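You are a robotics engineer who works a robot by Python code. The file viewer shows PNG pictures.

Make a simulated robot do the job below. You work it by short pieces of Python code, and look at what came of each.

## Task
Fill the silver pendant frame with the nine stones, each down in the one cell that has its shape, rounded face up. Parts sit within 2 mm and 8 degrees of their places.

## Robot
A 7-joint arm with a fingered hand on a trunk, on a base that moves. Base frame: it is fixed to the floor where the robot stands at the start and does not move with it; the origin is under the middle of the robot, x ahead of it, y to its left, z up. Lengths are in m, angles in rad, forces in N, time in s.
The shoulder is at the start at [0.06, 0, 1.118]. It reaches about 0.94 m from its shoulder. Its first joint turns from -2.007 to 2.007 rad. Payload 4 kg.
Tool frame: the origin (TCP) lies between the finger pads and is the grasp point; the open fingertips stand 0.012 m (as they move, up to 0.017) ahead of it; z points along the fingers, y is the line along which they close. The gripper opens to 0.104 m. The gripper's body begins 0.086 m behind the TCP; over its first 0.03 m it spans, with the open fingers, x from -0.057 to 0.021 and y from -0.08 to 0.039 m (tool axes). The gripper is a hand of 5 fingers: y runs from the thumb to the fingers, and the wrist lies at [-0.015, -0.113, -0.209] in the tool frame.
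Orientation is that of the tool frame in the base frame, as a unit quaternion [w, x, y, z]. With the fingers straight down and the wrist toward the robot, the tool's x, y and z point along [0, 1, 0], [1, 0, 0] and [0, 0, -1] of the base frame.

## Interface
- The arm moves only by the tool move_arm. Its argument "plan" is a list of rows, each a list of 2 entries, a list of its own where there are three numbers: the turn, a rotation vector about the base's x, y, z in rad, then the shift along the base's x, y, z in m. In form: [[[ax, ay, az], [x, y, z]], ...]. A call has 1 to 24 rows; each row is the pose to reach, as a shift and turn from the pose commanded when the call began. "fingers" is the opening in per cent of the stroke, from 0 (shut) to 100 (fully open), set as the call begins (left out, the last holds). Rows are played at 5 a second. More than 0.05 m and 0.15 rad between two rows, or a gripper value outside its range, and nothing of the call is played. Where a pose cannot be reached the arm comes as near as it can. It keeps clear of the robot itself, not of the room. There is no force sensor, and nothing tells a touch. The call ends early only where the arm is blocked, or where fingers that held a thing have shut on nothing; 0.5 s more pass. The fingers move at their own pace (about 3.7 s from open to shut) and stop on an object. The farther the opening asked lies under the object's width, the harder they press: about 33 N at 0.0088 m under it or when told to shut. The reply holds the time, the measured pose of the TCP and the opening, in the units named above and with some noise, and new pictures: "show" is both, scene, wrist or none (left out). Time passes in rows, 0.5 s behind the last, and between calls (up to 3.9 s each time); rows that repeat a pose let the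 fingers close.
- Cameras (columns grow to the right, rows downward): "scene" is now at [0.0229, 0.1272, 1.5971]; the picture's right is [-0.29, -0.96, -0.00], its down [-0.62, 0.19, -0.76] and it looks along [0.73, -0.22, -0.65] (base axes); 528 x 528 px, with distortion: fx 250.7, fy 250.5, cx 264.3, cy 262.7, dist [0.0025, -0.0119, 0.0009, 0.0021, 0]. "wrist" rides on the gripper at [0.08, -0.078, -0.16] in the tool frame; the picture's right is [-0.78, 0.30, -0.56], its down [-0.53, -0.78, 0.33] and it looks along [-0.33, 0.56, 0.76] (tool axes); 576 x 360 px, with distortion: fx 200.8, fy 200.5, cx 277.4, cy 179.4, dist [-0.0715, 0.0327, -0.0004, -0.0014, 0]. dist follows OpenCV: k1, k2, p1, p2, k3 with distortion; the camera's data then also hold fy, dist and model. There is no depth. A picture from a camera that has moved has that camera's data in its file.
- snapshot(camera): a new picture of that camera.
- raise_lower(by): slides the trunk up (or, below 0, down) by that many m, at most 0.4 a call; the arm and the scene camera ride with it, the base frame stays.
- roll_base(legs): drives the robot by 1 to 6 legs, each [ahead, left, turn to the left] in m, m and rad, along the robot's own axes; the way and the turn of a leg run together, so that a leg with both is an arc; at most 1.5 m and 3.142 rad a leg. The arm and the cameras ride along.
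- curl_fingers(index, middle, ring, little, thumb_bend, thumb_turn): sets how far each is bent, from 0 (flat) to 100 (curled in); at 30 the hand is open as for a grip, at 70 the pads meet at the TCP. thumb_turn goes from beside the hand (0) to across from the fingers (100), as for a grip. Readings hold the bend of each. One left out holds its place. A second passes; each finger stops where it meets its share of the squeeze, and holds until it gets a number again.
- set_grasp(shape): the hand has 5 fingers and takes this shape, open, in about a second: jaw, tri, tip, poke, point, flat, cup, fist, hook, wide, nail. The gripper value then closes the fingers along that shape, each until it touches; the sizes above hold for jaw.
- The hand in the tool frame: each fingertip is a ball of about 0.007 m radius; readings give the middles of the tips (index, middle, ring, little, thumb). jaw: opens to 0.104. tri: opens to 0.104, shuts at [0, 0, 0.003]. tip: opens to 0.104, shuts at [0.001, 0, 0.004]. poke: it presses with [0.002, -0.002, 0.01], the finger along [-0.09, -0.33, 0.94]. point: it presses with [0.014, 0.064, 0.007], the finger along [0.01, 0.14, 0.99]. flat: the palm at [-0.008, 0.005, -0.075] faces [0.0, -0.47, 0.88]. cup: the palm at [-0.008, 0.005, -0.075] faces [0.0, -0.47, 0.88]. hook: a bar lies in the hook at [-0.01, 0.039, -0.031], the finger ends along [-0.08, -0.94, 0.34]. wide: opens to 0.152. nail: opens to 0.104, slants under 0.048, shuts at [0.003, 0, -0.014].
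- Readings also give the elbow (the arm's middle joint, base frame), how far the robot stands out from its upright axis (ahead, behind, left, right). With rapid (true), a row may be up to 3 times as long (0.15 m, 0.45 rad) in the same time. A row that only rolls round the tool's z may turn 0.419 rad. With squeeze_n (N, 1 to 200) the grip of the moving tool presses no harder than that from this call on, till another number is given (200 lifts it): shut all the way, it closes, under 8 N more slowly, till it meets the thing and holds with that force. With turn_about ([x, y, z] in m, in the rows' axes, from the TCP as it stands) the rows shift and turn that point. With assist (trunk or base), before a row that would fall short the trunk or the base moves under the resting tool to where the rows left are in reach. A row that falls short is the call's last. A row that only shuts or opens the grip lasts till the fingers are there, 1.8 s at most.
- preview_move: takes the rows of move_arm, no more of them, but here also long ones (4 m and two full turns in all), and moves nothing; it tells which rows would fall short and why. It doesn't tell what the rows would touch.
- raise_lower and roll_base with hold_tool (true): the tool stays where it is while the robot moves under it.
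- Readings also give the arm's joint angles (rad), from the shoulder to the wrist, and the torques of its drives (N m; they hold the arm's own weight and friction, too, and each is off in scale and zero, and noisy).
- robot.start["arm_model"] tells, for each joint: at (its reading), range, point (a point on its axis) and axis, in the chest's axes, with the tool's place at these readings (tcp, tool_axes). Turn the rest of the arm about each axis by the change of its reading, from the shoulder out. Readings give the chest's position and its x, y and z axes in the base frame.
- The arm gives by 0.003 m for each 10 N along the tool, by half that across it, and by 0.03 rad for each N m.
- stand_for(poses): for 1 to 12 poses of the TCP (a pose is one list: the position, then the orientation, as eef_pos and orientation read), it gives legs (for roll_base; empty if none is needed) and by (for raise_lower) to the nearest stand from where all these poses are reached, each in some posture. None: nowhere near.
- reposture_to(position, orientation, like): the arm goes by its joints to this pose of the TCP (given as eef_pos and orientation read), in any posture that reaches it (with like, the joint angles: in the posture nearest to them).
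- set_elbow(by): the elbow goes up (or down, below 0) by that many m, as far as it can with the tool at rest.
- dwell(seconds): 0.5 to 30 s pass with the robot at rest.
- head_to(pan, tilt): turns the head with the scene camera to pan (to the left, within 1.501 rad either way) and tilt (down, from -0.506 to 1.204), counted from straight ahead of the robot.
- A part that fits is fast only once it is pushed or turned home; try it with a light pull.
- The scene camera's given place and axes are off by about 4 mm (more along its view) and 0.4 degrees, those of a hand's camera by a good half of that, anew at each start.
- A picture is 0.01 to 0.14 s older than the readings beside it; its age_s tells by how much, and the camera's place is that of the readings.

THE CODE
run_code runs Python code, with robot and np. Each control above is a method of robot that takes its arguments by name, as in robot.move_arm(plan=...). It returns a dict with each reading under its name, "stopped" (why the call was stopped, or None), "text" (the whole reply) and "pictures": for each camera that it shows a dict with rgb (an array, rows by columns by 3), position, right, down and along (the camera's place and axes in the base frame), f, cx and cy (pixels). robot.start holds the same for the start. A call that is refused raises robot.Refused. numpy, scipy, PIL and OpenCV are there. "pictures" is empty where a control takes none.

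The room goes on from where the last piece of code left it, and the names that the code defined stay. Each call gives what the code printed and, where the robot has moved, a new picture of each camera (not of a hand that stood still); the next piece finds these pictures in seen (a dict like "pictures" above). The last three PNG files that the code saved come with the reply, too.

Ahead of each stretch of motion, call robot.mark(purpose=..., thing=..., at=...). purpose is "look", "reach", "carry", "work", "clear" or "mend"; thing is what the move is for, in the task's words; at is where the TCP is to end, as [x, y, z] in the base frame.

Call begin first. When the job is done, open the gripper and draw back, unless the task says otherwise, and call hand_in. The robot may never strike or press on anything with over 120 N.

Request:
begin()

```text
The code runs in /workdir/runs/start0.
time: 0.0
eef_pos: [0.339, -0.3258, 1.0316]
orientation: [0.0, 0.707, 0.707, 0.0]
width: 0.1036
shape: jaw
bend: [30.0, 30.0, 30.0, 30.0, 30.0, 97.0]
fingertips: [[0.0055, 0.0577, 0.0034], [-0.0109, 0.0589, 0.0032], [-0.0286, 0.0591, -0.0002], [-0.0428, 0.0574, -0.0188], [0.0001, -0.0588, 0.0018]]
joint angles: [1.22, 0.291, 0.119, 1.937, 0.813, 0.78, -1.669]
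joint torques: [-1.27, -9.83, 0.78, -7.26, 0.59, 0.09, -0.03]
elbow: [0.0967, -0.0955, 1.4517]
trunk travel left (down, up): [-0.698, 0.292]
robot x, y, heading: [0.0008, 0.0049, -0.005]
stands out: [0.415, 0.276, 0.276, 0.389]
chest position: [0.0014, -0.0006, 1.1169]
chest axes: [[1.0, 0.0, -0.0005], [0.0, 1.0, 0.0004], [0.0005, -0.0004, 1.0]]
head pan, tilt: [-0.295, 0.703]
at 0 s; pictures: scene, wrist
```

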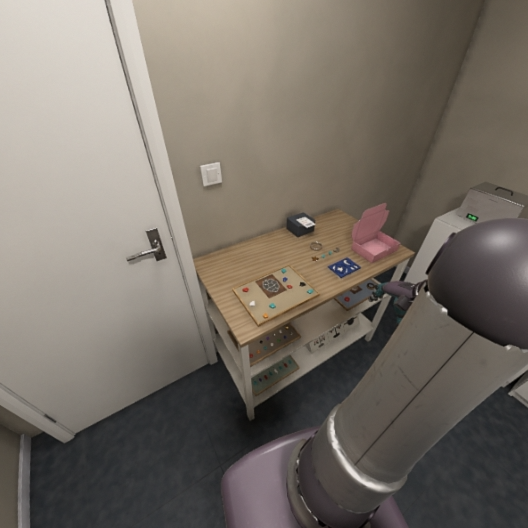

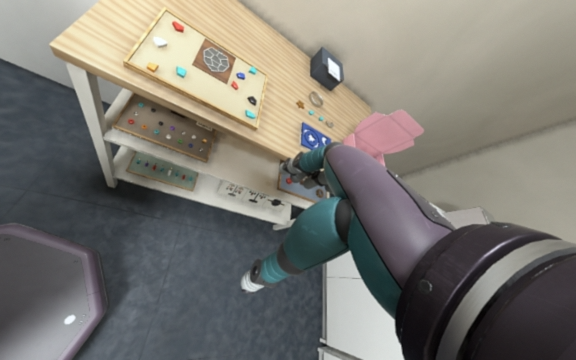

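```python
import cv2, json
from PIL import Image
s=robot.start
for k,v in s.items():
    if k not in('pictures','text'): print(k,v)
for c,p in s['pictures'].items():
    print(c,{k:v for k,v in p.items() if k!='rgb'})
def crop(p,box,sc,name):
    im=Image.fromarray(p['rgb']).crop(box); im=im.resize((im.width*sc,im.height*sc),Image.BICUBIC); im.save(name)
crop(s['pictures']['scene'],(220,240,340,340),8,'a.png')
crop(s['pictures']['wrist'],(110,0,290,140),6,'b.png')
```

```text
stopped None
time 0.0
eef_pos [0.339, -0.3258, 1.0316]
orientation [0.0, 0.707, 0.707, 0.0]
width 0.1036
shape jaw
bend [30.0, 30.0, 30.0, 30.0, 30.0, 97.0]
fingertips [[0.0055, 0.0577, 0.0034], [-0.0109, 0.0589, 0.0032], [-0.0286, 0.0591, -0.0002], [-0.0428, 0.0574, -0.0188], [0.0001, -0.0588, 0.0018]]
joint angles [1.22, 0.291, 0.119, 1.937, 0.813, 0.78, -1.669]
joint torques [-1.27, -9.83, 0.78, -7.26, 0.59, 0.09, -0.03]
elbow [0.0967, -0.0955, 1.4517]
trunk travel left (down, up) [-0.698, 0.292]
robot x, y, heading [0.0008, 0.0049, -0.005]
stands out [0.415, 0.276, 0.276, 0.389]
chest position [0.0014, -0.0006, 1.1169]
chest axes [[1.0, 0.0, -0.0005], [0.0, 1.0, 0.0004], [0.0005, -0.0004, 1.0]]
head pan, tilt [-0.295, 0.703]
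arm_model {'at': [1.22016, 0.29112, 0.11816, 1.93662, 0.81332, 0.77999, -1.66853], 'range': [[-1.95477, 1.95477], [-0.31416, 2.70526], [-2.56563, 2.56563], [0.03491, 2.6529], [-2.86234, 2.86234], [-2.00713, 2.00713], [-3.00197, 3.00197]], 'point': [[0.0594, 0.0004, -0.0999], [0.0594, 0.0004, 0.0001], [0.0697, -0.0278, 0.1007], [0.0937, -0.0938, 0.3355], [0.1356, -0.1722, 0.2673], [0.2245, -0.3389, 0.1225], [0.2666, -0.3389, 0.0667]], 'axis': [[0.0005, -0.0004, -1.0], [0.9392, 0.3435, 0.0004], [0.0981, -0.2692, 0.9581], [0.8938, 0.4472, 0.0342], [0.3736, -0.7002, -0.6084], [0.7944, -0.0971, 0.5996], [0.6024, -0.0005, -0.7982]], 'slides': [False, False, False, False, False, False, False], 'tcp': [0.3381, -0.324, -0.0866], 'tool_axes': [[-0.0001, 1.0, -0.0006], [1.0, 0.0001, 0.0007], [0.0007, -0.0006, -1.0]]}
scene {'position': array([0.0229, 0.1272, 1.5971]), 'right': array([-2.905e-01, -9.569e-01, -2.000e-04]), 'down': array([-0.6197,  0.1883, -0.7619]), 'along': array([ 0.7291, -0.2212, -0.6477]), 'f': 250.7, 'cx': 264.3, 'cy': 262.7, 'fy': 250.5, 'dist': array([ 0.0025, -0.0119,  0.0009,  0.0021,  0.    ]), 'model': 'radial', 'age_s': 0.031}
wrist {'position': array([ 0.2623, -0.2428,  1.1899]), 'right': array([ 0.296 , -0.7766,  0.5561]), 'down': array([-0.7771, -0.5344, -0.3326]), 'along': array([ 0.5554, -0.3336, -0.7617]), 'f': 200.8, 'cx': 277.4, 'cy': 179.4, 'fy': 200.5, 'dist': array([-0.0715,  0.0327, -0.0004, -0.0014,  0.    ]), 'model': 'radial', 'age_s': 0.033}
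at 0 s; pictures: a.png, b.png
```

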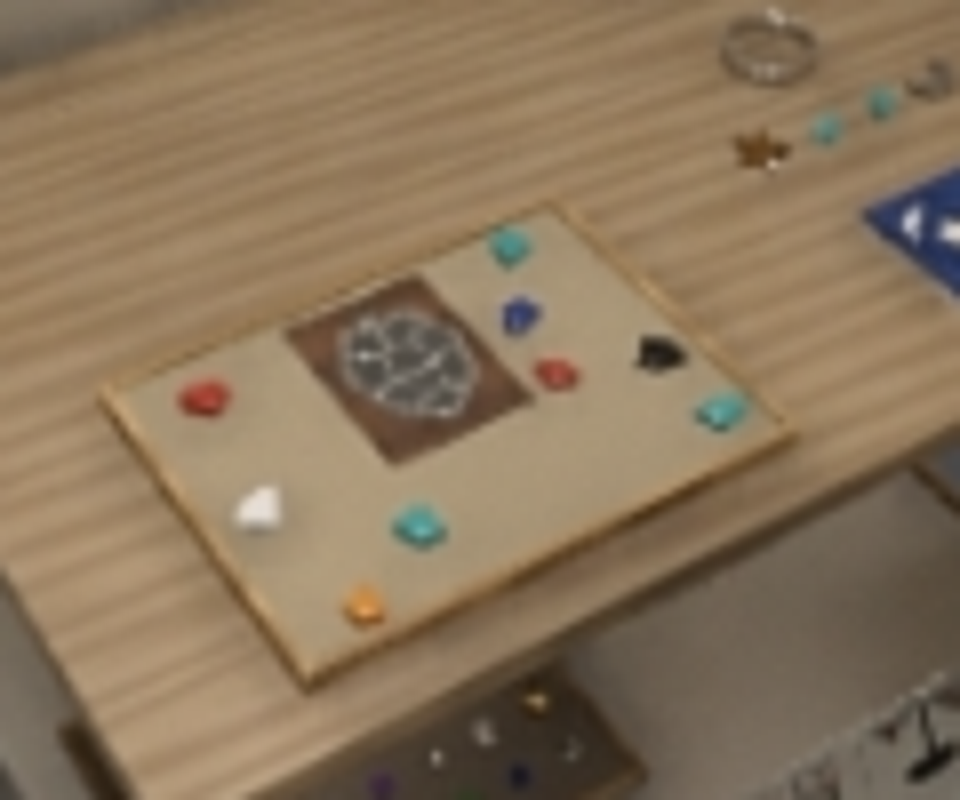

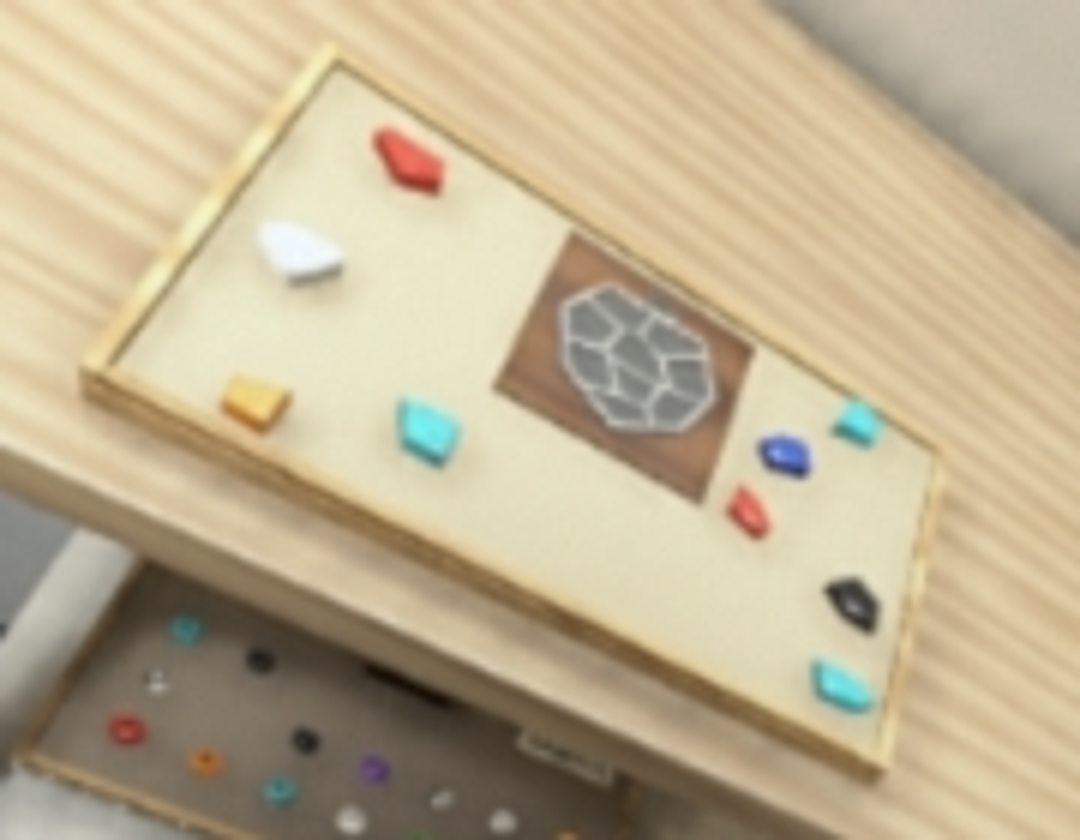

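```python
from scipy.spatial.transform import Rotation as Rot
from scipy.optimize import least_squares
np.set_printoptions(precision=4,suppress=True,linewidth=160)
def Kof(p): return np.array([[p['f'],0,p['cx']],[0,p['fy'],p['cy']],[0,0,1.]])
def Rof(p):
    R=np.array([p['right'],p['down'],p['along']],float).T
    u,_,vt=np.linalg.svd(R); return u@vt
def ray(p,uv):
    uv=np.array(uv,float).reshape(-1,1,2)
    n=cv2.undistortPointsIter(uv,Kof(p),np.array(p['dist'],float),None,None,(3,50,1e-9)).reshape(-1,2)
    d=np.c_[n,np.ones(len(n))]@Rof(p).T
    return d/np.linalg.norm(d,axis=1)[:,None]
def proj(p,X):
    X=np.array(X,float).reshape(-1,3)
    c=(X-p['position'])@Rof(p)
    x=c[:,0]/c[:,2]; y=c[:,1]/c[:,2]; k1,k2,p1,p2,k3=p['dist']; r=x*x+y*y
    g=1+k1*r+k2*r*r+k3*r**3
    return np.c_[p['f']*(x*g+2*p1*x*y+p2*(r+2*x*x))+p['cx'],p['fy']*(y*g+p1*(r+2*y*y)+2*p2*x*y)+p['cy']]
def onz(p,uv,z):
    d=ray(p,uv); t=(z-p['position'][2])/d[:,2]; return p['position']+d*t[:,None]
def tri(obs):
    A=np.zeros((3,3));b=np.zeros(3)
    for p,uv in obs:
        d=ray(p,uv)[0];M=np.eye(3)-np.outer(d,d);A+=M;b+=M@p['position']
    X=np.linalg.solve(A,b)
    return X,[float(np.linalg.norm(proj(p,X)[0]-uv)) for p,uv in obs]
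S0=s['pictures']['scene'];W0=s['pictures']['wrist']
pts={'red1':((205,398),(410,160)),'white':((260,508),(298,250)),'orange':((364,605),(255,400)),'tq1':((419,525),(428,430)),'tq2':((509,246),(857,422)),'blue':((519,315),(785,455)),'red2':((556,374),(748,512)),'black':((660,353),(853,603)),'tq3':((721,411),(840,686)),
'b0':((285,331),(573,232)),'b1':((418,276),(756,349)),'b2':((535,399),(703,504)),'b3':((396,466),(493,386)),'t0':((102,390),(332,45)),'t1':((553,200),(945,452)),'t2':((797,430),(885,768)),'t3':((310,683),(85,370))}
for k,(a,b) in pts.items():
    ua=(np.array(a)+.5)/8+[220,240]-.5; ub=(np.array(b)+.5)/6+[110,0]-.5
    print(k,*tri([(S0,ua),(W0,ub)]))
import time
```

```text
red1 [ 0.7547 -0.0091  0.815 ] [0.7136764236113473, 1.2203227420457798]
white [ 0.6694 -0.0174  0.8173] [0.9581777804415839, 1.6945004068644893]
orange [ 0.596  -0.0499  0.8178] [1.0117664120630838, 1.8219648714488477]
tq1 [ 0.6365 -0.0908  0.8161] [0.9990112073359745, 1.736406739824967]
tq2 [ 0.8266 -0.2077  0.8096] [0.741419578103567, 1.1590754066481426]
blue [ 0.7685 -0.1924  0.8109] [0.9078551454376, 1.453204213436938]
red2 [ 0.7196 -0.1958  0.8111] [0.8757392251095828, 1.4230721632165722]
black [ 0.7171 -0.2554  0.811 ] [1.0810745618058069, 1.7280690690163898]
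tq3 [ 0.6689 -0.2701  0.81  ] [0.9985149553126795, 1.6110862388409308]
b0 [ 0.7949 -0.0641  0.811 ] [0.7754173007051158, 1.2771714447560913]
b1 [ 0.8211 -0.1505  0.8071] [0.5830060517237259, 0.9254048751884922]
b2 [ 0.7074 -0.1793  0.809 ] [0.8513422652552219, 1.3929587372866759]
b3 [ 0.68   -0.0925  0.8134] [0.8548510068454115, 1.4565135812410137]
t0 [0.7805 0.0416 0.8128] [0.38036385986863874, 0.6565556311572867]
t1 [ 0.8652 -0.2505  0.8036] [0.5432376109594771, 0.8263483033480936]
t2 [ 0.6486 -0.3053  0.806 ] [0.87199982956056, 1.3946815046113945]
t3 [ 0.5641 -0.0139  0.8149] [0.6881284086724214, 1.2772164119333203]
at 0 s; pictures: none, as the robot has not moved
```

```python
AM=s['arm_model']; q0=np.array(AM['at']); QR=np.array(AM['range']); PT=np.array(AM['point']); AX=np.array(AM['axis']); AX/=np.linalg.norm(AX,axis=1)[:,None]
T0=np.array(AM['tcp']); R0=np.array(AM['tool_axes']).T
def rod(a,t):
    K=np.array([[0,-a[2],a[1]],[a[2],0,-a[0]],[-a[1],a[0],0]]); return np.eye(3)+np.sin(t)*K+(1-np.cos(t))*K@K
def fk(q,full=False):
    R=np.eye(3);t=np.zeros(3);P=[];A=[]
    for i in range(7):
        P.append(R@PT[i]+t);A.append(R@AX[i])
        Ri=rod(AX[i],q[i]-q0[i]); t=t+R@(PT[i]-Ri@PT[i]); R=R@Ri
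    p=R@T0+t
    if full: return p,R@R0,np.array(P),np.array(A)
    return p,R@R0
def ik(p,R,q,it=60,m=0.05):
    q=q.copy(); mid=QR.mean(1); w=(QR[:,1]-QR[:,0])/2
    for k in range(it):
        pp,RR,P,A=fk(q,True)
        e=np.r_[p-pp,0.3*cv2.Rodrigues(R@RR.T)[0].ravel()]
        if np.linalg.norm(e)<3e-4 and k>5: break
        J=np.r_[np.cross(A,pp-P).T,0.3*A.T]
        Ji=J.T@np.linalg.inv(J@J.T+1e-4*np.eye(6))
        dq=Ji@e+((np.eye(7)-Ji@J)@(-0.15*((q-mid)/w)**5) if k<it-15 else 0)
        q=np.clip(q+np.clip(dq,-.3,.3),QR[:,0]+m,QR[:,1]-m)
    return q,np.linalg.norm(e)
RD=np.array([[0,1,0],[1,0,0],[0,0,-1.]]).T
def Rz(a): return rod([0,0,1],a)
def Ryaw(deg): return Rz(np.radians(deg))@RD
def yawrange(p):
    qq,e=ik(p,Ryaw(0),q0,150)
    if e>2e-3: return None
    out=[]
    for sg in(-1,1):
        q=qq.copy();last=0
        for a in range(10,260,10):
            q,e=ik(p,Ryaw(sg*a),q)
            if e>2e-3:break
            last=sg*a
        out.append(last)
    return out
for dz in(-0.2,-0.3,-0.4):
  for x in(0.45,0.55,0.65,0.75,0.83):
    print(dz,x,[yawrange(np.array([x,y,dz])) for y in(0.1,0,-0.12,-0.27)])
```

```text
-0.2 0.45 [[-250, 230], [-250, 220], [-250, 200], [-250, 170]]
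-0.2 0.55 [[-250, 210], [-250, 200], [-250, 180], [-190, 130]]
-0.2 0.65 [[-130, 140], [-140, 140], [-150, 120], [-140, 70]]
-0.2 0.75 [[-80, 80], [-90, 80], [-100, 60], [-90, 30]]
-0.2 0.83 [[-40, 40], [-50, 40], [-50, 20], None]
-0.3 0.45 [None, None, None, [-250, 170]]
-0.3 0.55 [None, None, None, [-250, 150]]
-0.3 0.65 [[-130, 30], [-150, 140], [-150, 120], [-140, 70]]
-0.3 0.75 [[-80, 80], [-90, 70], [-90, 60], [-90, 30]]
-0.3 0.83 [[-40, 40], [-50, 30], [-50, 20], None]
-0.4 0.45 [None, None, None, [-250, 160]]
-0.4 0.55 [None, None, None, [-200, 130]]
-0.4 0.65 [None, None, [-140, 100], [-120, 60]]
-0.4 0.75 [[-70, 20], [-80, 10], [-80, 50], [-70, 20]]
-0.4 0.83 [[-20, 0], [-30, 20], [-30, 0], None]
at 0 s; pictures: none, as the robot has not moved
```

```python
crop(s['pictures']['scene'],(180,190,440,440),4,'a.png')
print(onz(S0,[(240,344),(415,253),(194,260),(336,207)],0.80))
print(onz(W0,[(51,43),(200,110)],0.80))
print(onz(S0,[(251,420),(369,341),(214,364),(72,440),(150,392)],0.0))
print(robot.preview_move(plan=[[[0,0,0],[0.3,0.15,-0.1]]])['text'])
```

```text
[[ 0.5185  0.0674  0.8   ]
 [ 0.7698 -0.907   0.8   ]
 [ 1.042   0.184   0.8   ]
 [ 1.329  -0.7662  0.8   ]]
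[[ 0.5139  0.0665  0.8   ]
 [ 0.5846 -0.1713  0.8   ]]
[[ 0.5277  0.0542  0.    ]
 [ 0.7717 -0.8845  0.    ]
 [ 0.9203  0.2063  0.    ]
 [ 0.7072  1.011   0.    ]
 [ 0.8536  0.6094  0.    ]]
every row is in reach
fingertips at the last pose, as now bent (base frame): [[0.697, -0.168, 0.928], [0.698, -0.185, 0.927], [0.698, -0.202, 0.931], [0.696, -0.217, 0.95], [0.58, -0.174, 0.929]]
at 0 s; pictures: scene, wrist, a.png
```

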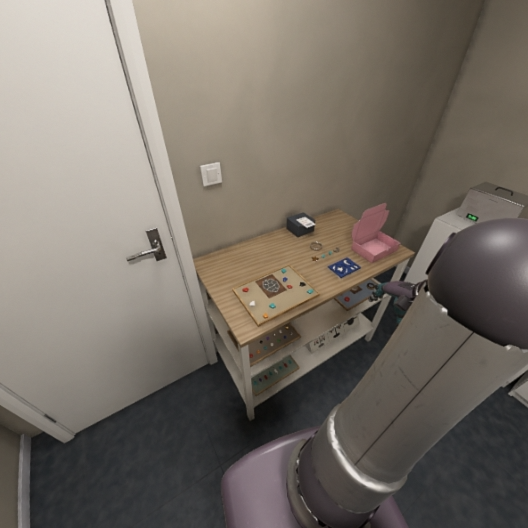

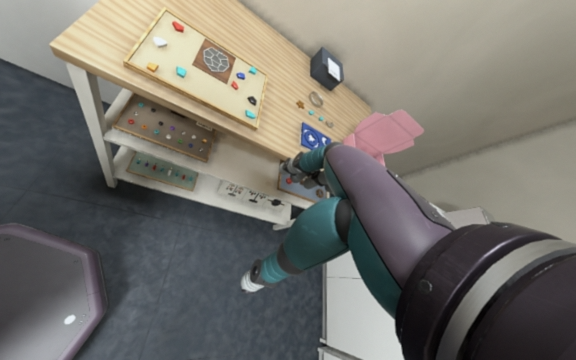

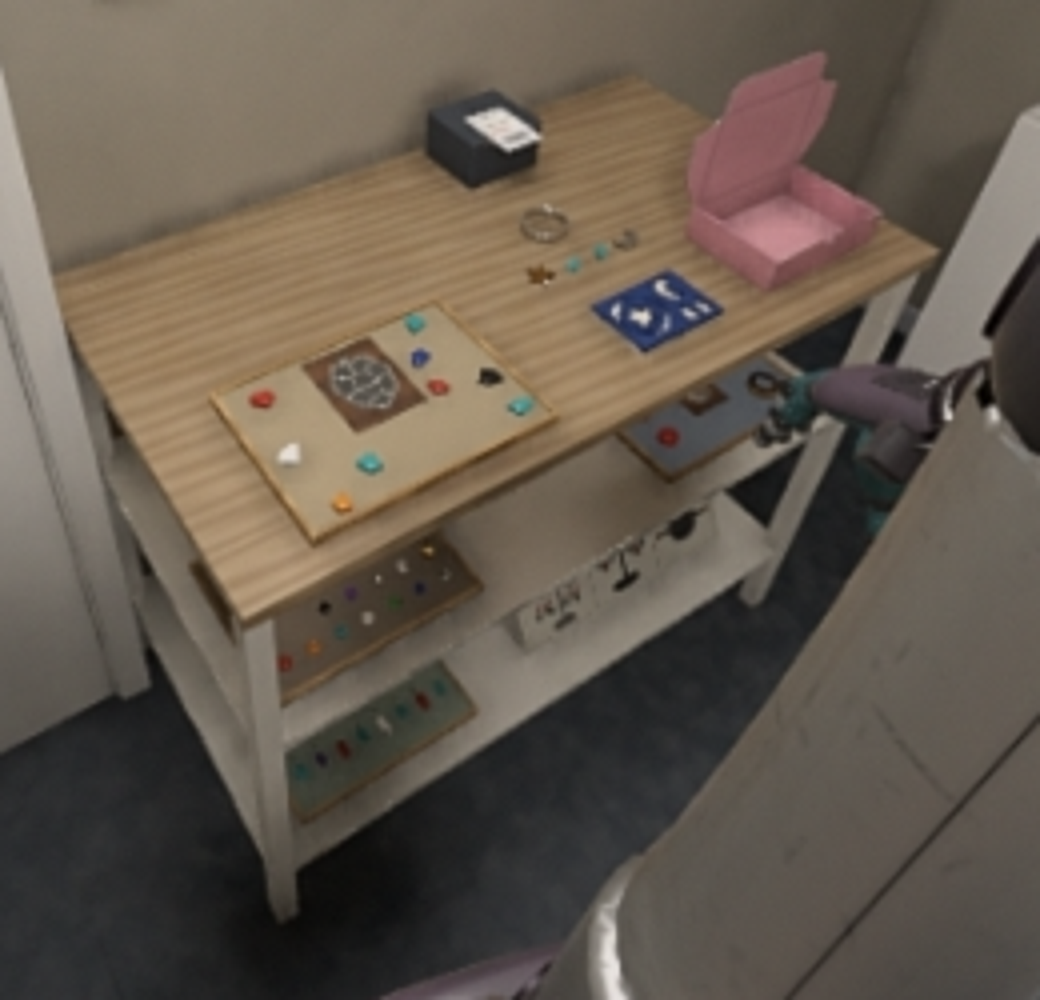

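```python
rs=[robot.snapshot(camera='wrist') for i in range(6)]
print(rs[0].keys()); print(rs[0]['text'])
for r in rs:
    p=r['pictures']['wrist']; print(r.get('time'),r.get('eef_pos'),r.get('orientation'),p['position'],p['right'],p['along'],p['age_s'])
a=np.array([r['pictures']['wrist']['rgb'] for r in rs]).astype(float)
print(a.std(0).mean(), a.mean((1,2,3)))
```

```text
dict_keys(['stopped', 'text', 'taken', 'pictures'])
taken
None None None [ 0.2623 -0.2428  1.1899] [ 0.296  -0.7766  0.5561] [ 0.5554 -0.3336 -0.7617] 0.033
None None None [ 0.2623 -0.2428  1.1899] [ 0.296  -0.7766  0.5561] [ 0.5554 -0.3336 -0.7617] 0.033
None None None [ 0.2623 -0.2428  1.1899] [ 0.296  -0.7766  0.5561] [ 0.5554 -0.3336 -0.7617] 0.033
None None None [ 0.2623 -0.2428  1.1899] [ 0.296  -0.7766  0.5561] [ 0.5554 -0.3336 -0.7617] 0.033
None None None [ 0.2623 -0.2428  1.1899] [ 0.296  -0.7766  0.5561] [ 0.5554 -0.3336 -0.7617] 0.033
None None None [ 0.2623 -0.2428  1.1899] [ 0.296  -0.7766  0.5561] [ 0.5554 -0.3336 -0.7617] 0.033
2.3242123515261235 [115.0745 115.2008 113.6819 117.2258 120.0285 113.7394]
at 0 s; pictures: none, as the robot has not moved
```

```python
LOG=[];VIEWS={}
def snap(cam='wrist',n=12):
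    ps=[robot.snapshot(camera=cam)['pictures'][cam] for i in range(n)]
    a=np.array([p['rgb'] for p in ps]).astype(np.float32)
    p=dict(ps[-1]); p['img']=a.mean(0); p['rgb']=np.clip(p['img']+.5,0,255).astype(np.uint8); return p
VIEWS['w0']=snap(); VIEWS['s0']=snap('scene')
def brief(r):
    print({k:r.get(k) for k in('stopped','time','eef_pos','orientation','width','bend','joint angles','chest position')})
robot.mark(purpose='reach',thing='tray with the stones and the pendant frame',at=[0.50,-0.345,1.03])
r=robot.roll_base(legs=[[0.16,-0.02,0]]); LOG.append(r); print(r['text'])
VIEWS['w1']=snap(); VIEWS['s1']=snap('scene')
crop(VIEWS['w1'],(60,0,300,220),5,'a.png')
```

```text
time: 1.8
eef_pos: [0.5003, -0.3447, 1.0306]
orientation: [-0.001, 0.707, 0.707, -0.001]
width: 0.1036
shape: jaw
bend: [30.0, 30.0, 30.0, 30.0, 30.0, 97.0]
fingertips: [[0.0055, 0.0577, 0.0034], [-0.0109, 0.0589, 0.0032], [-0.0286, 0.0591, -0.0002], [-0.0428, 0.0574, -0.0188], [0.0001, -0.0588, 0.0018]]
joint angles: [1.218, 0.291, 0.119, 1.936, 0.812, 0.78, -1.667]
joint torques: [-1.44, -9.51, 0.92, -6.9, 0.6, 0.02, -0.02]
elbow: [0.2554, -0.1114, 1.4529]
trunk travel left (down, up): [-0.698, 0.292]
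robot x, y, heading: [0.1587, -0.0244, -0.002]
stands out: [0.416, 0.276, 0.276, 0.389]
chest position: [0.1612, -0.0215, 1.117]
chest axes: [[1.0, -0.0001, -0.0007], [0.0001, 1.0, 0.0004], [0.0007, -0.0004, 1.0]]
head pan, tilt: [-0.295, 0.703]
at 2 s; pictures: scene, wrist, a.png
```

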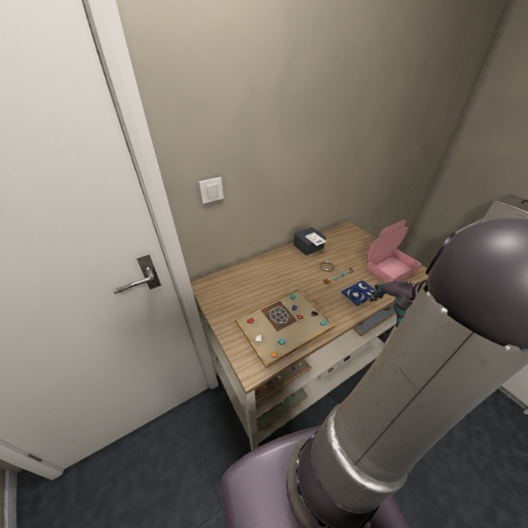

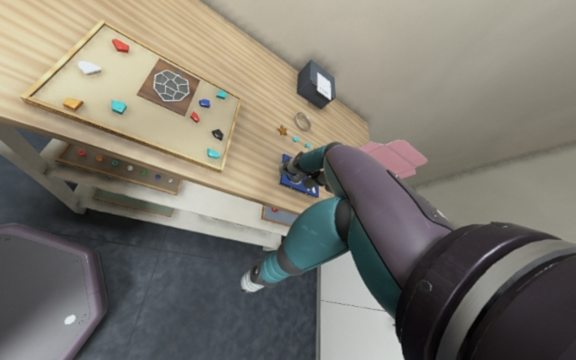

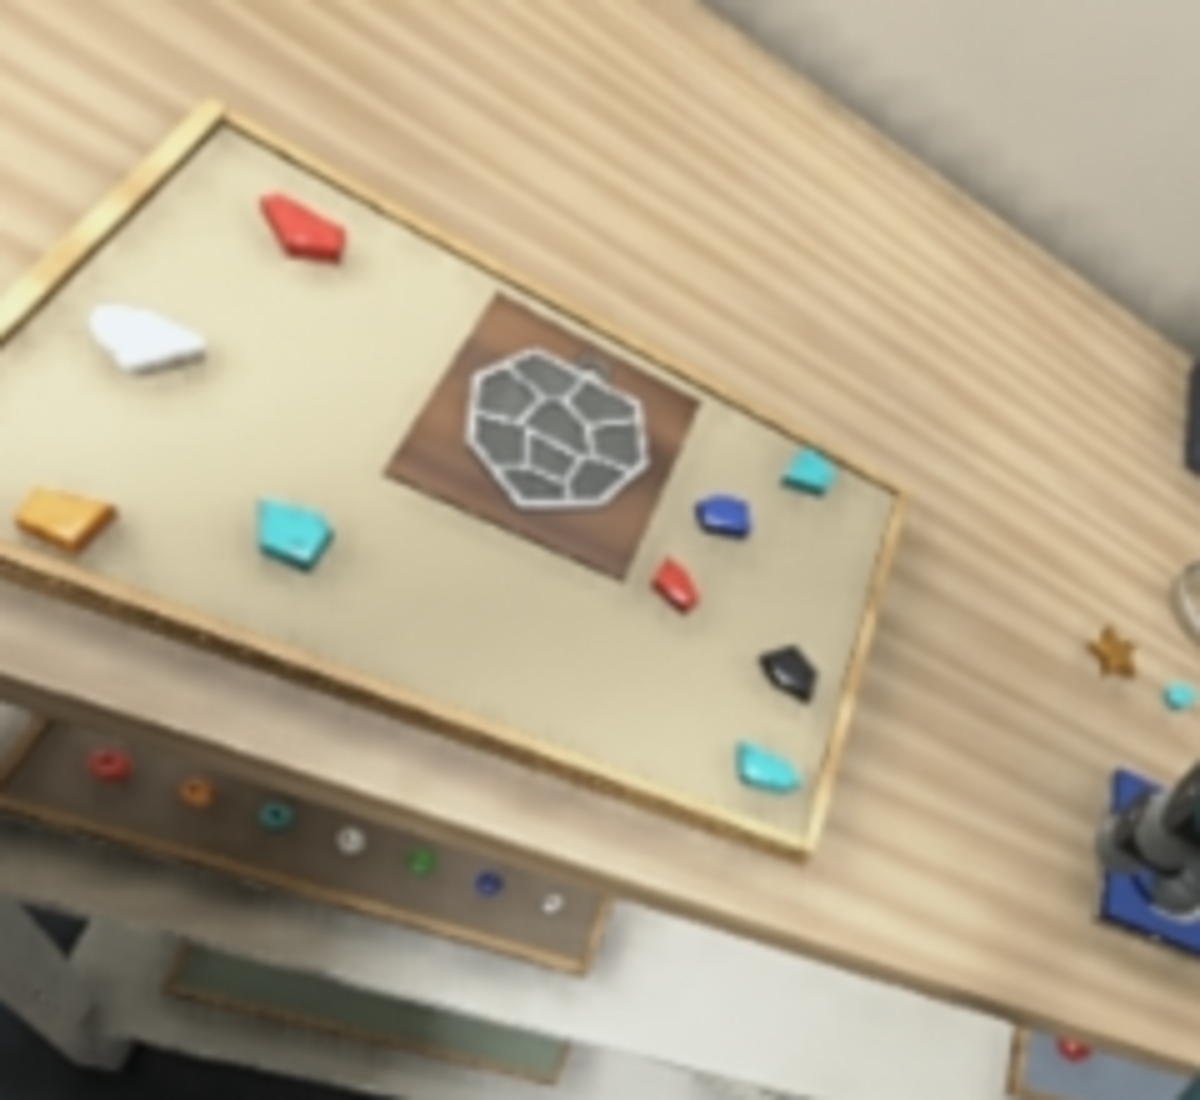

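```python
CMD={'p':np.array([0.5003,-0.3447,1.0306]),'R':RD.copy()}
def rv(R): return Rot.from_matrix(R).as_rotvec()
def rows_for(wps,step=0.04,astep=0.13,ease=True):
    """wps: list of (pos,R[,step]); returns rows relative to CMD"""
    rows=[];p=CMD['p'].copy();R=CMD['R'].copy()
    for w in wps:
        p1=np.array(w[0],float);R1=w[1];st=w[2] if len(w)>2 else step
        d=rv(R1@R.T); n=max(1,int(np.ceil(max(np.linalg.norm(p1-p)/st,np.linalg.norm(d)/astep)-1e-6)))
        for i in range(1,n+1):
            f=i/n; Ri=Rot.from_rotvec(d*f).as_matrix()@R
            rows.append([rv(Ri@CMD['R'].T).tolist(),(p+(p1-p)*f-CMD['p']).tolist()])
        p,R=p1,R1
    return rows,p,R
def go(wps,step=0.04,astep=0.13,hold=0,**kw):
    rows,p,R=rows_for(wps,step,astep); rows+= [rows[-1]]*hold
    assert len(rows)<=24,len(rows)
    pv=robot.preview_move(plan=rows)['text']
    if not pv.startswith('every row'): print(pv); raise RuntimeError('reach')
    r=robot.move_arm(plan=rows,**kw); CMD['p'],CMD['R']=p,R; r['cmd']=(p.copy(),R.copy()); LOG.append(r); brief(r); return r
robot.mark(purpose='look',thing='stones and the cells of the pendant frame',at=[0.73,-0.27,0.86])
r=robot.set_grasp(shape='tip'); LOG.append(r); print(r['fingertips'],r['bend'])
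r=go([([0.73,-0.27,0.86],RD)],fingers=40); print(r['fingertips'])
VIEWS['w2']=snap(n=20); VIEWS['w2']['r']=r; VIEWS['s2']=snap('scene')
crop(VIEWS['w2'],(0,0,330,300),4,'a.png')
```

```text
[[-0.0002, 0.0577, 0.0033], [-0.0092, -0.0029, -0.0459], [-0.0248, -0.0077, -0.0534], [-0.0366, -0.0081, -0.0568], [0.0001, -0.0588, 0.0018]] [30.0, 92.0, 94.0, 93.0, 30.0, 97.0]
{'stopped': None, 'time': 5.7, 'eef_pos': [0.7297, -0.2691, 0.8598], 'orientation': [-0.001, 0.707, 0.707, -0.001], 'width': 0.0428, 'bend': [54.0, 93.0, 95.0, 96.0, 53.0, 100.0], 'joint angles': [0.796, 0.869, 0.279, 1.644, 0.949, 0.211, -1.562], 'chest position': [0.1616, -0.0202, 1.1186]}
[[-0.0003, 0.0281, 0.0035], [-0.0087, -0.0039, -0.0466], [-0.0241, -0.0076, -0.0564], [-0.0357, -0.0081, -0.0615], [-0.0008, -0.0287, 0.0036]]
at 6 s; pictures: scene, wrist, a.png
```

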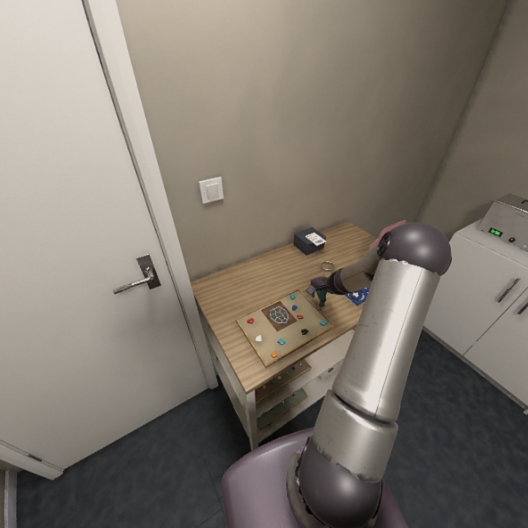

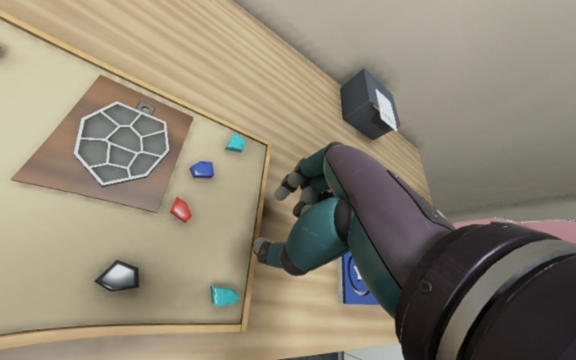

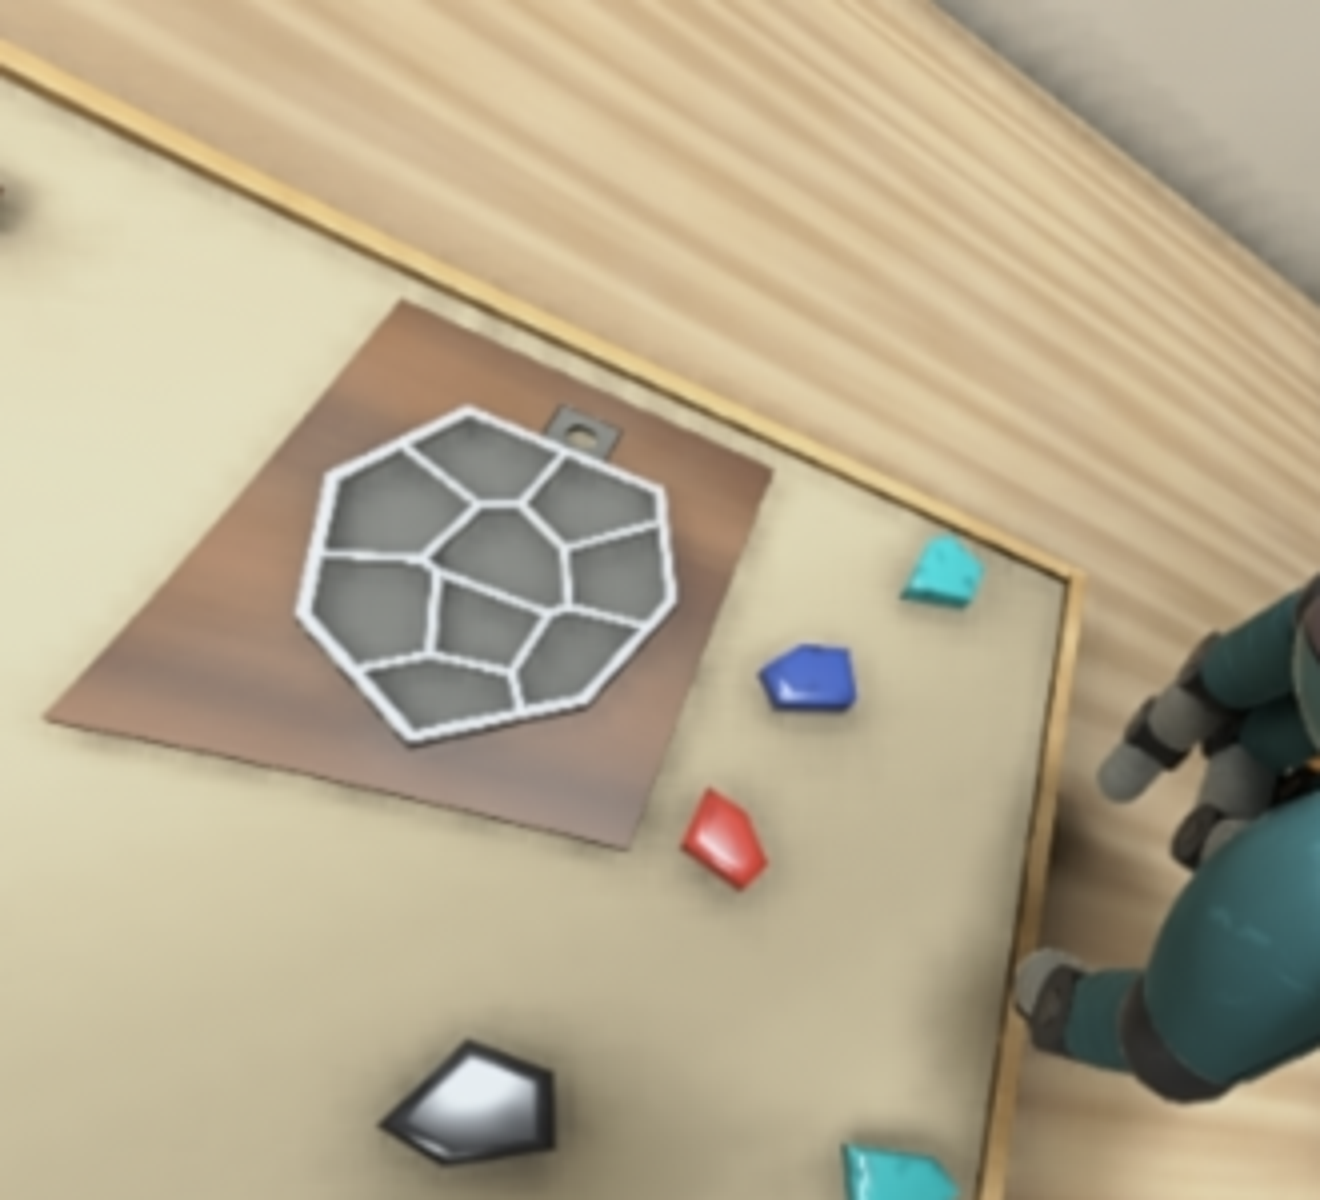

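```python
def ortho(p,c,half,z,res=0.0002,key='img'):
    # top view: up=+x, left=+y
    hx,hy=(half,half) if np.isscalar(half) else half
    xs=c[0]+hx-(np.arange(int(round(2*hx/res)))+.5)*res; ys=c[1]+hy-(np.arange(int(round(2*hy/res)))+.5)*res
    X,Y=np.meshgrid(xs,ys,indexing='ij')
    uv=proj(p,np.c_[X.ravel(),Y.ravel(),np.full(X.size,z)]).astype(np.float32).reshape(*X.shape,2)
    return cv2.remap(p[key],uv[...,0],uv[...,1],cv2.INTER_CUBIC)
def save(a,n): Image.fromarray(np.clip(a,0,255).astype(np.uint8)).save(n)
save(np.hstack([ortho(VIEWS[k],(0.715,-0.13),(0.16,0.18),0.81,0.0005) for k in('w1','w2')]),'a.png')
save(np.hstack([ortho(VIEWS[k],(0.715,-0.13),(0.16,0.18),0.81,0.0005) for k in('s1','s2')]),'b.png')
for k in('w0','w1','w2'): print(VIEWS[k]['position'],VIEWS[k]['right'],VIEWS[k]['along'])
```

```text
[ 0.2623 -0.2428  1.1899] [ 0.296  -0.7766  0.5561] [ 0.5554 -0.3336 -0.7617]
[ 0.4219 -0.2644  1.1907] [ 0.2963 -0.7767  0.5559] [ 0.5553 -0.3335 -0.762 ]
[ 0.6522 -0.1891  1.0206] [ 0.2966 -0.7769  0.5553] [ 0.5551 -0.3329 -0.7622]
at 6 s; pictures: a.png, b.png
```

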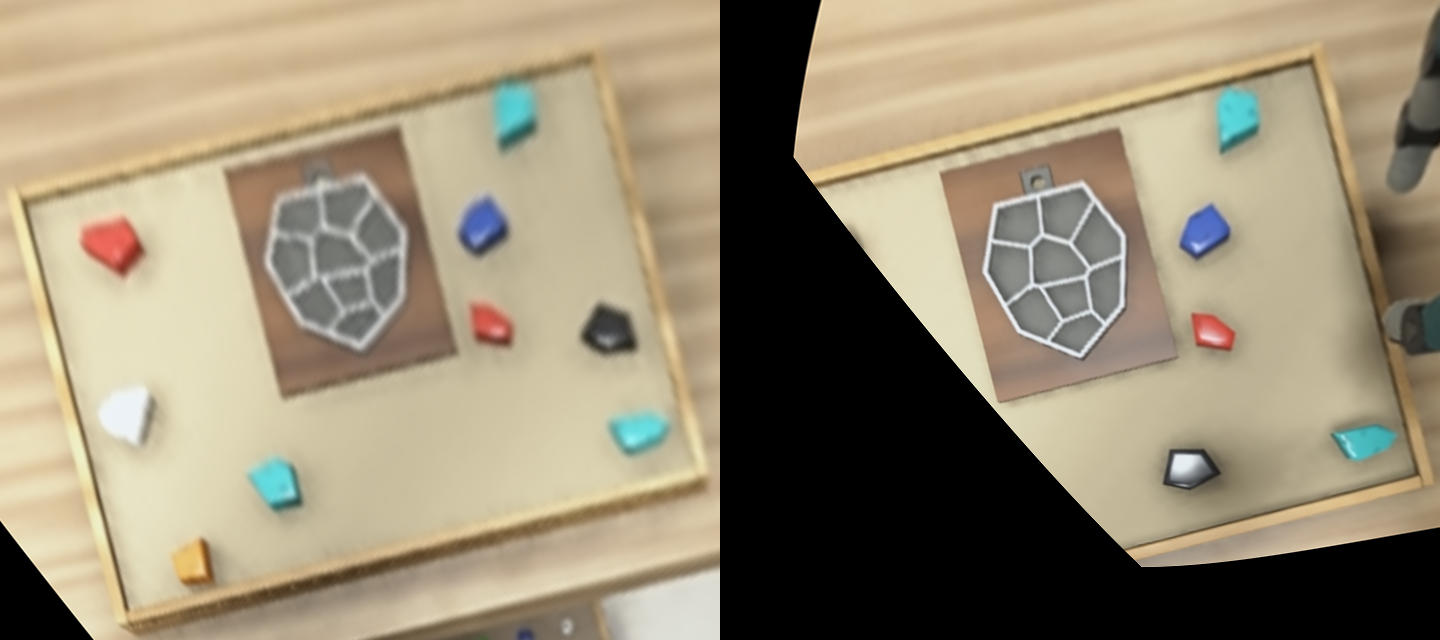

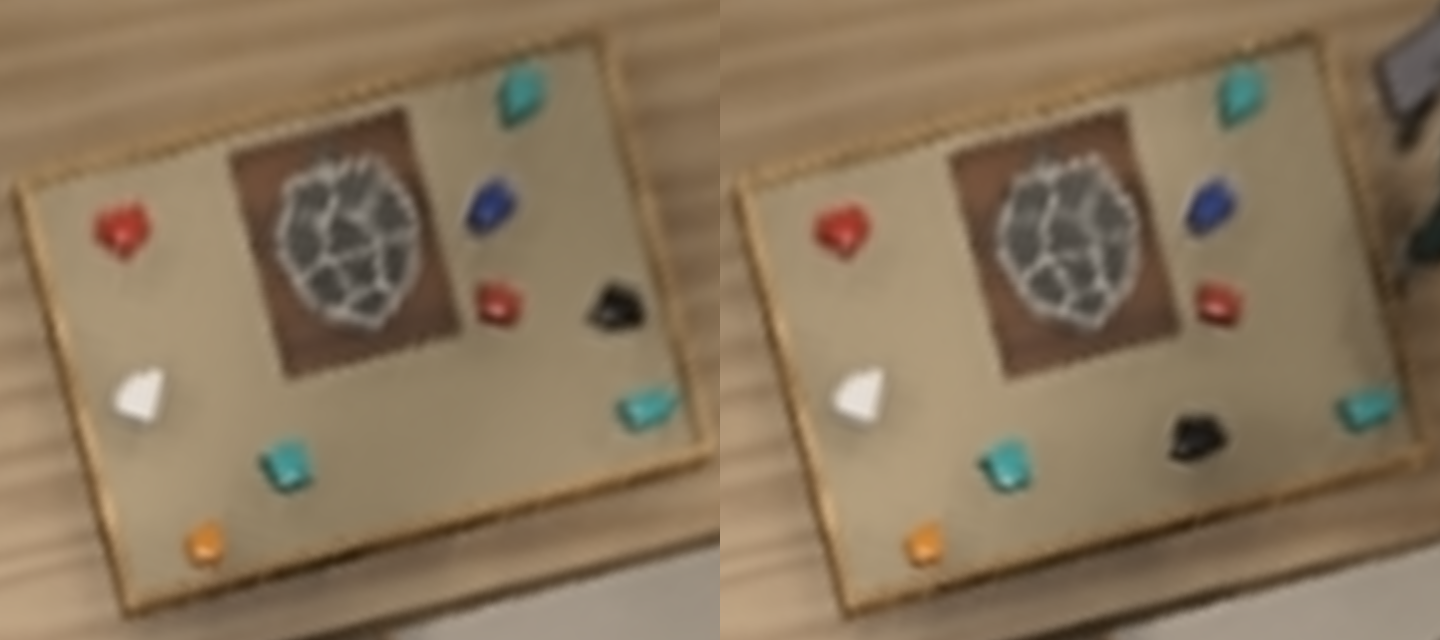

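```python
save(ortho(VIEWS['w2'],(0.742,-0.118),(0.05,0.045),0.81,0.0001),'a.png')
ST={'red1':(0.752,-0.006),'white':(0.668,-0.014),'orange':(0.594,-0.046),'tq1':(0.633,-0.088),'tq2':(0.817,-0.208),'blue':(0.759,-0.192),'red2':(0.709,-0.197),'black':(0.641,-0.185),'tq3':(0.655,-0.272)}
t=[ortho(VIEWS['w1' if k in('red1','white','orange','tq1') else 'w2'],c,0.02,0.81,0.0001) for k,c in ST.items()]
save(np.vstack([np.hstack(t[i:i+3]) for i in(0,3,6)]),'b.png')
crop(VIEWS['w2'],(170,120,320,320),7,'c.png')
```

```text
at 6 s; pictures: a.png, b.png, c.png
```

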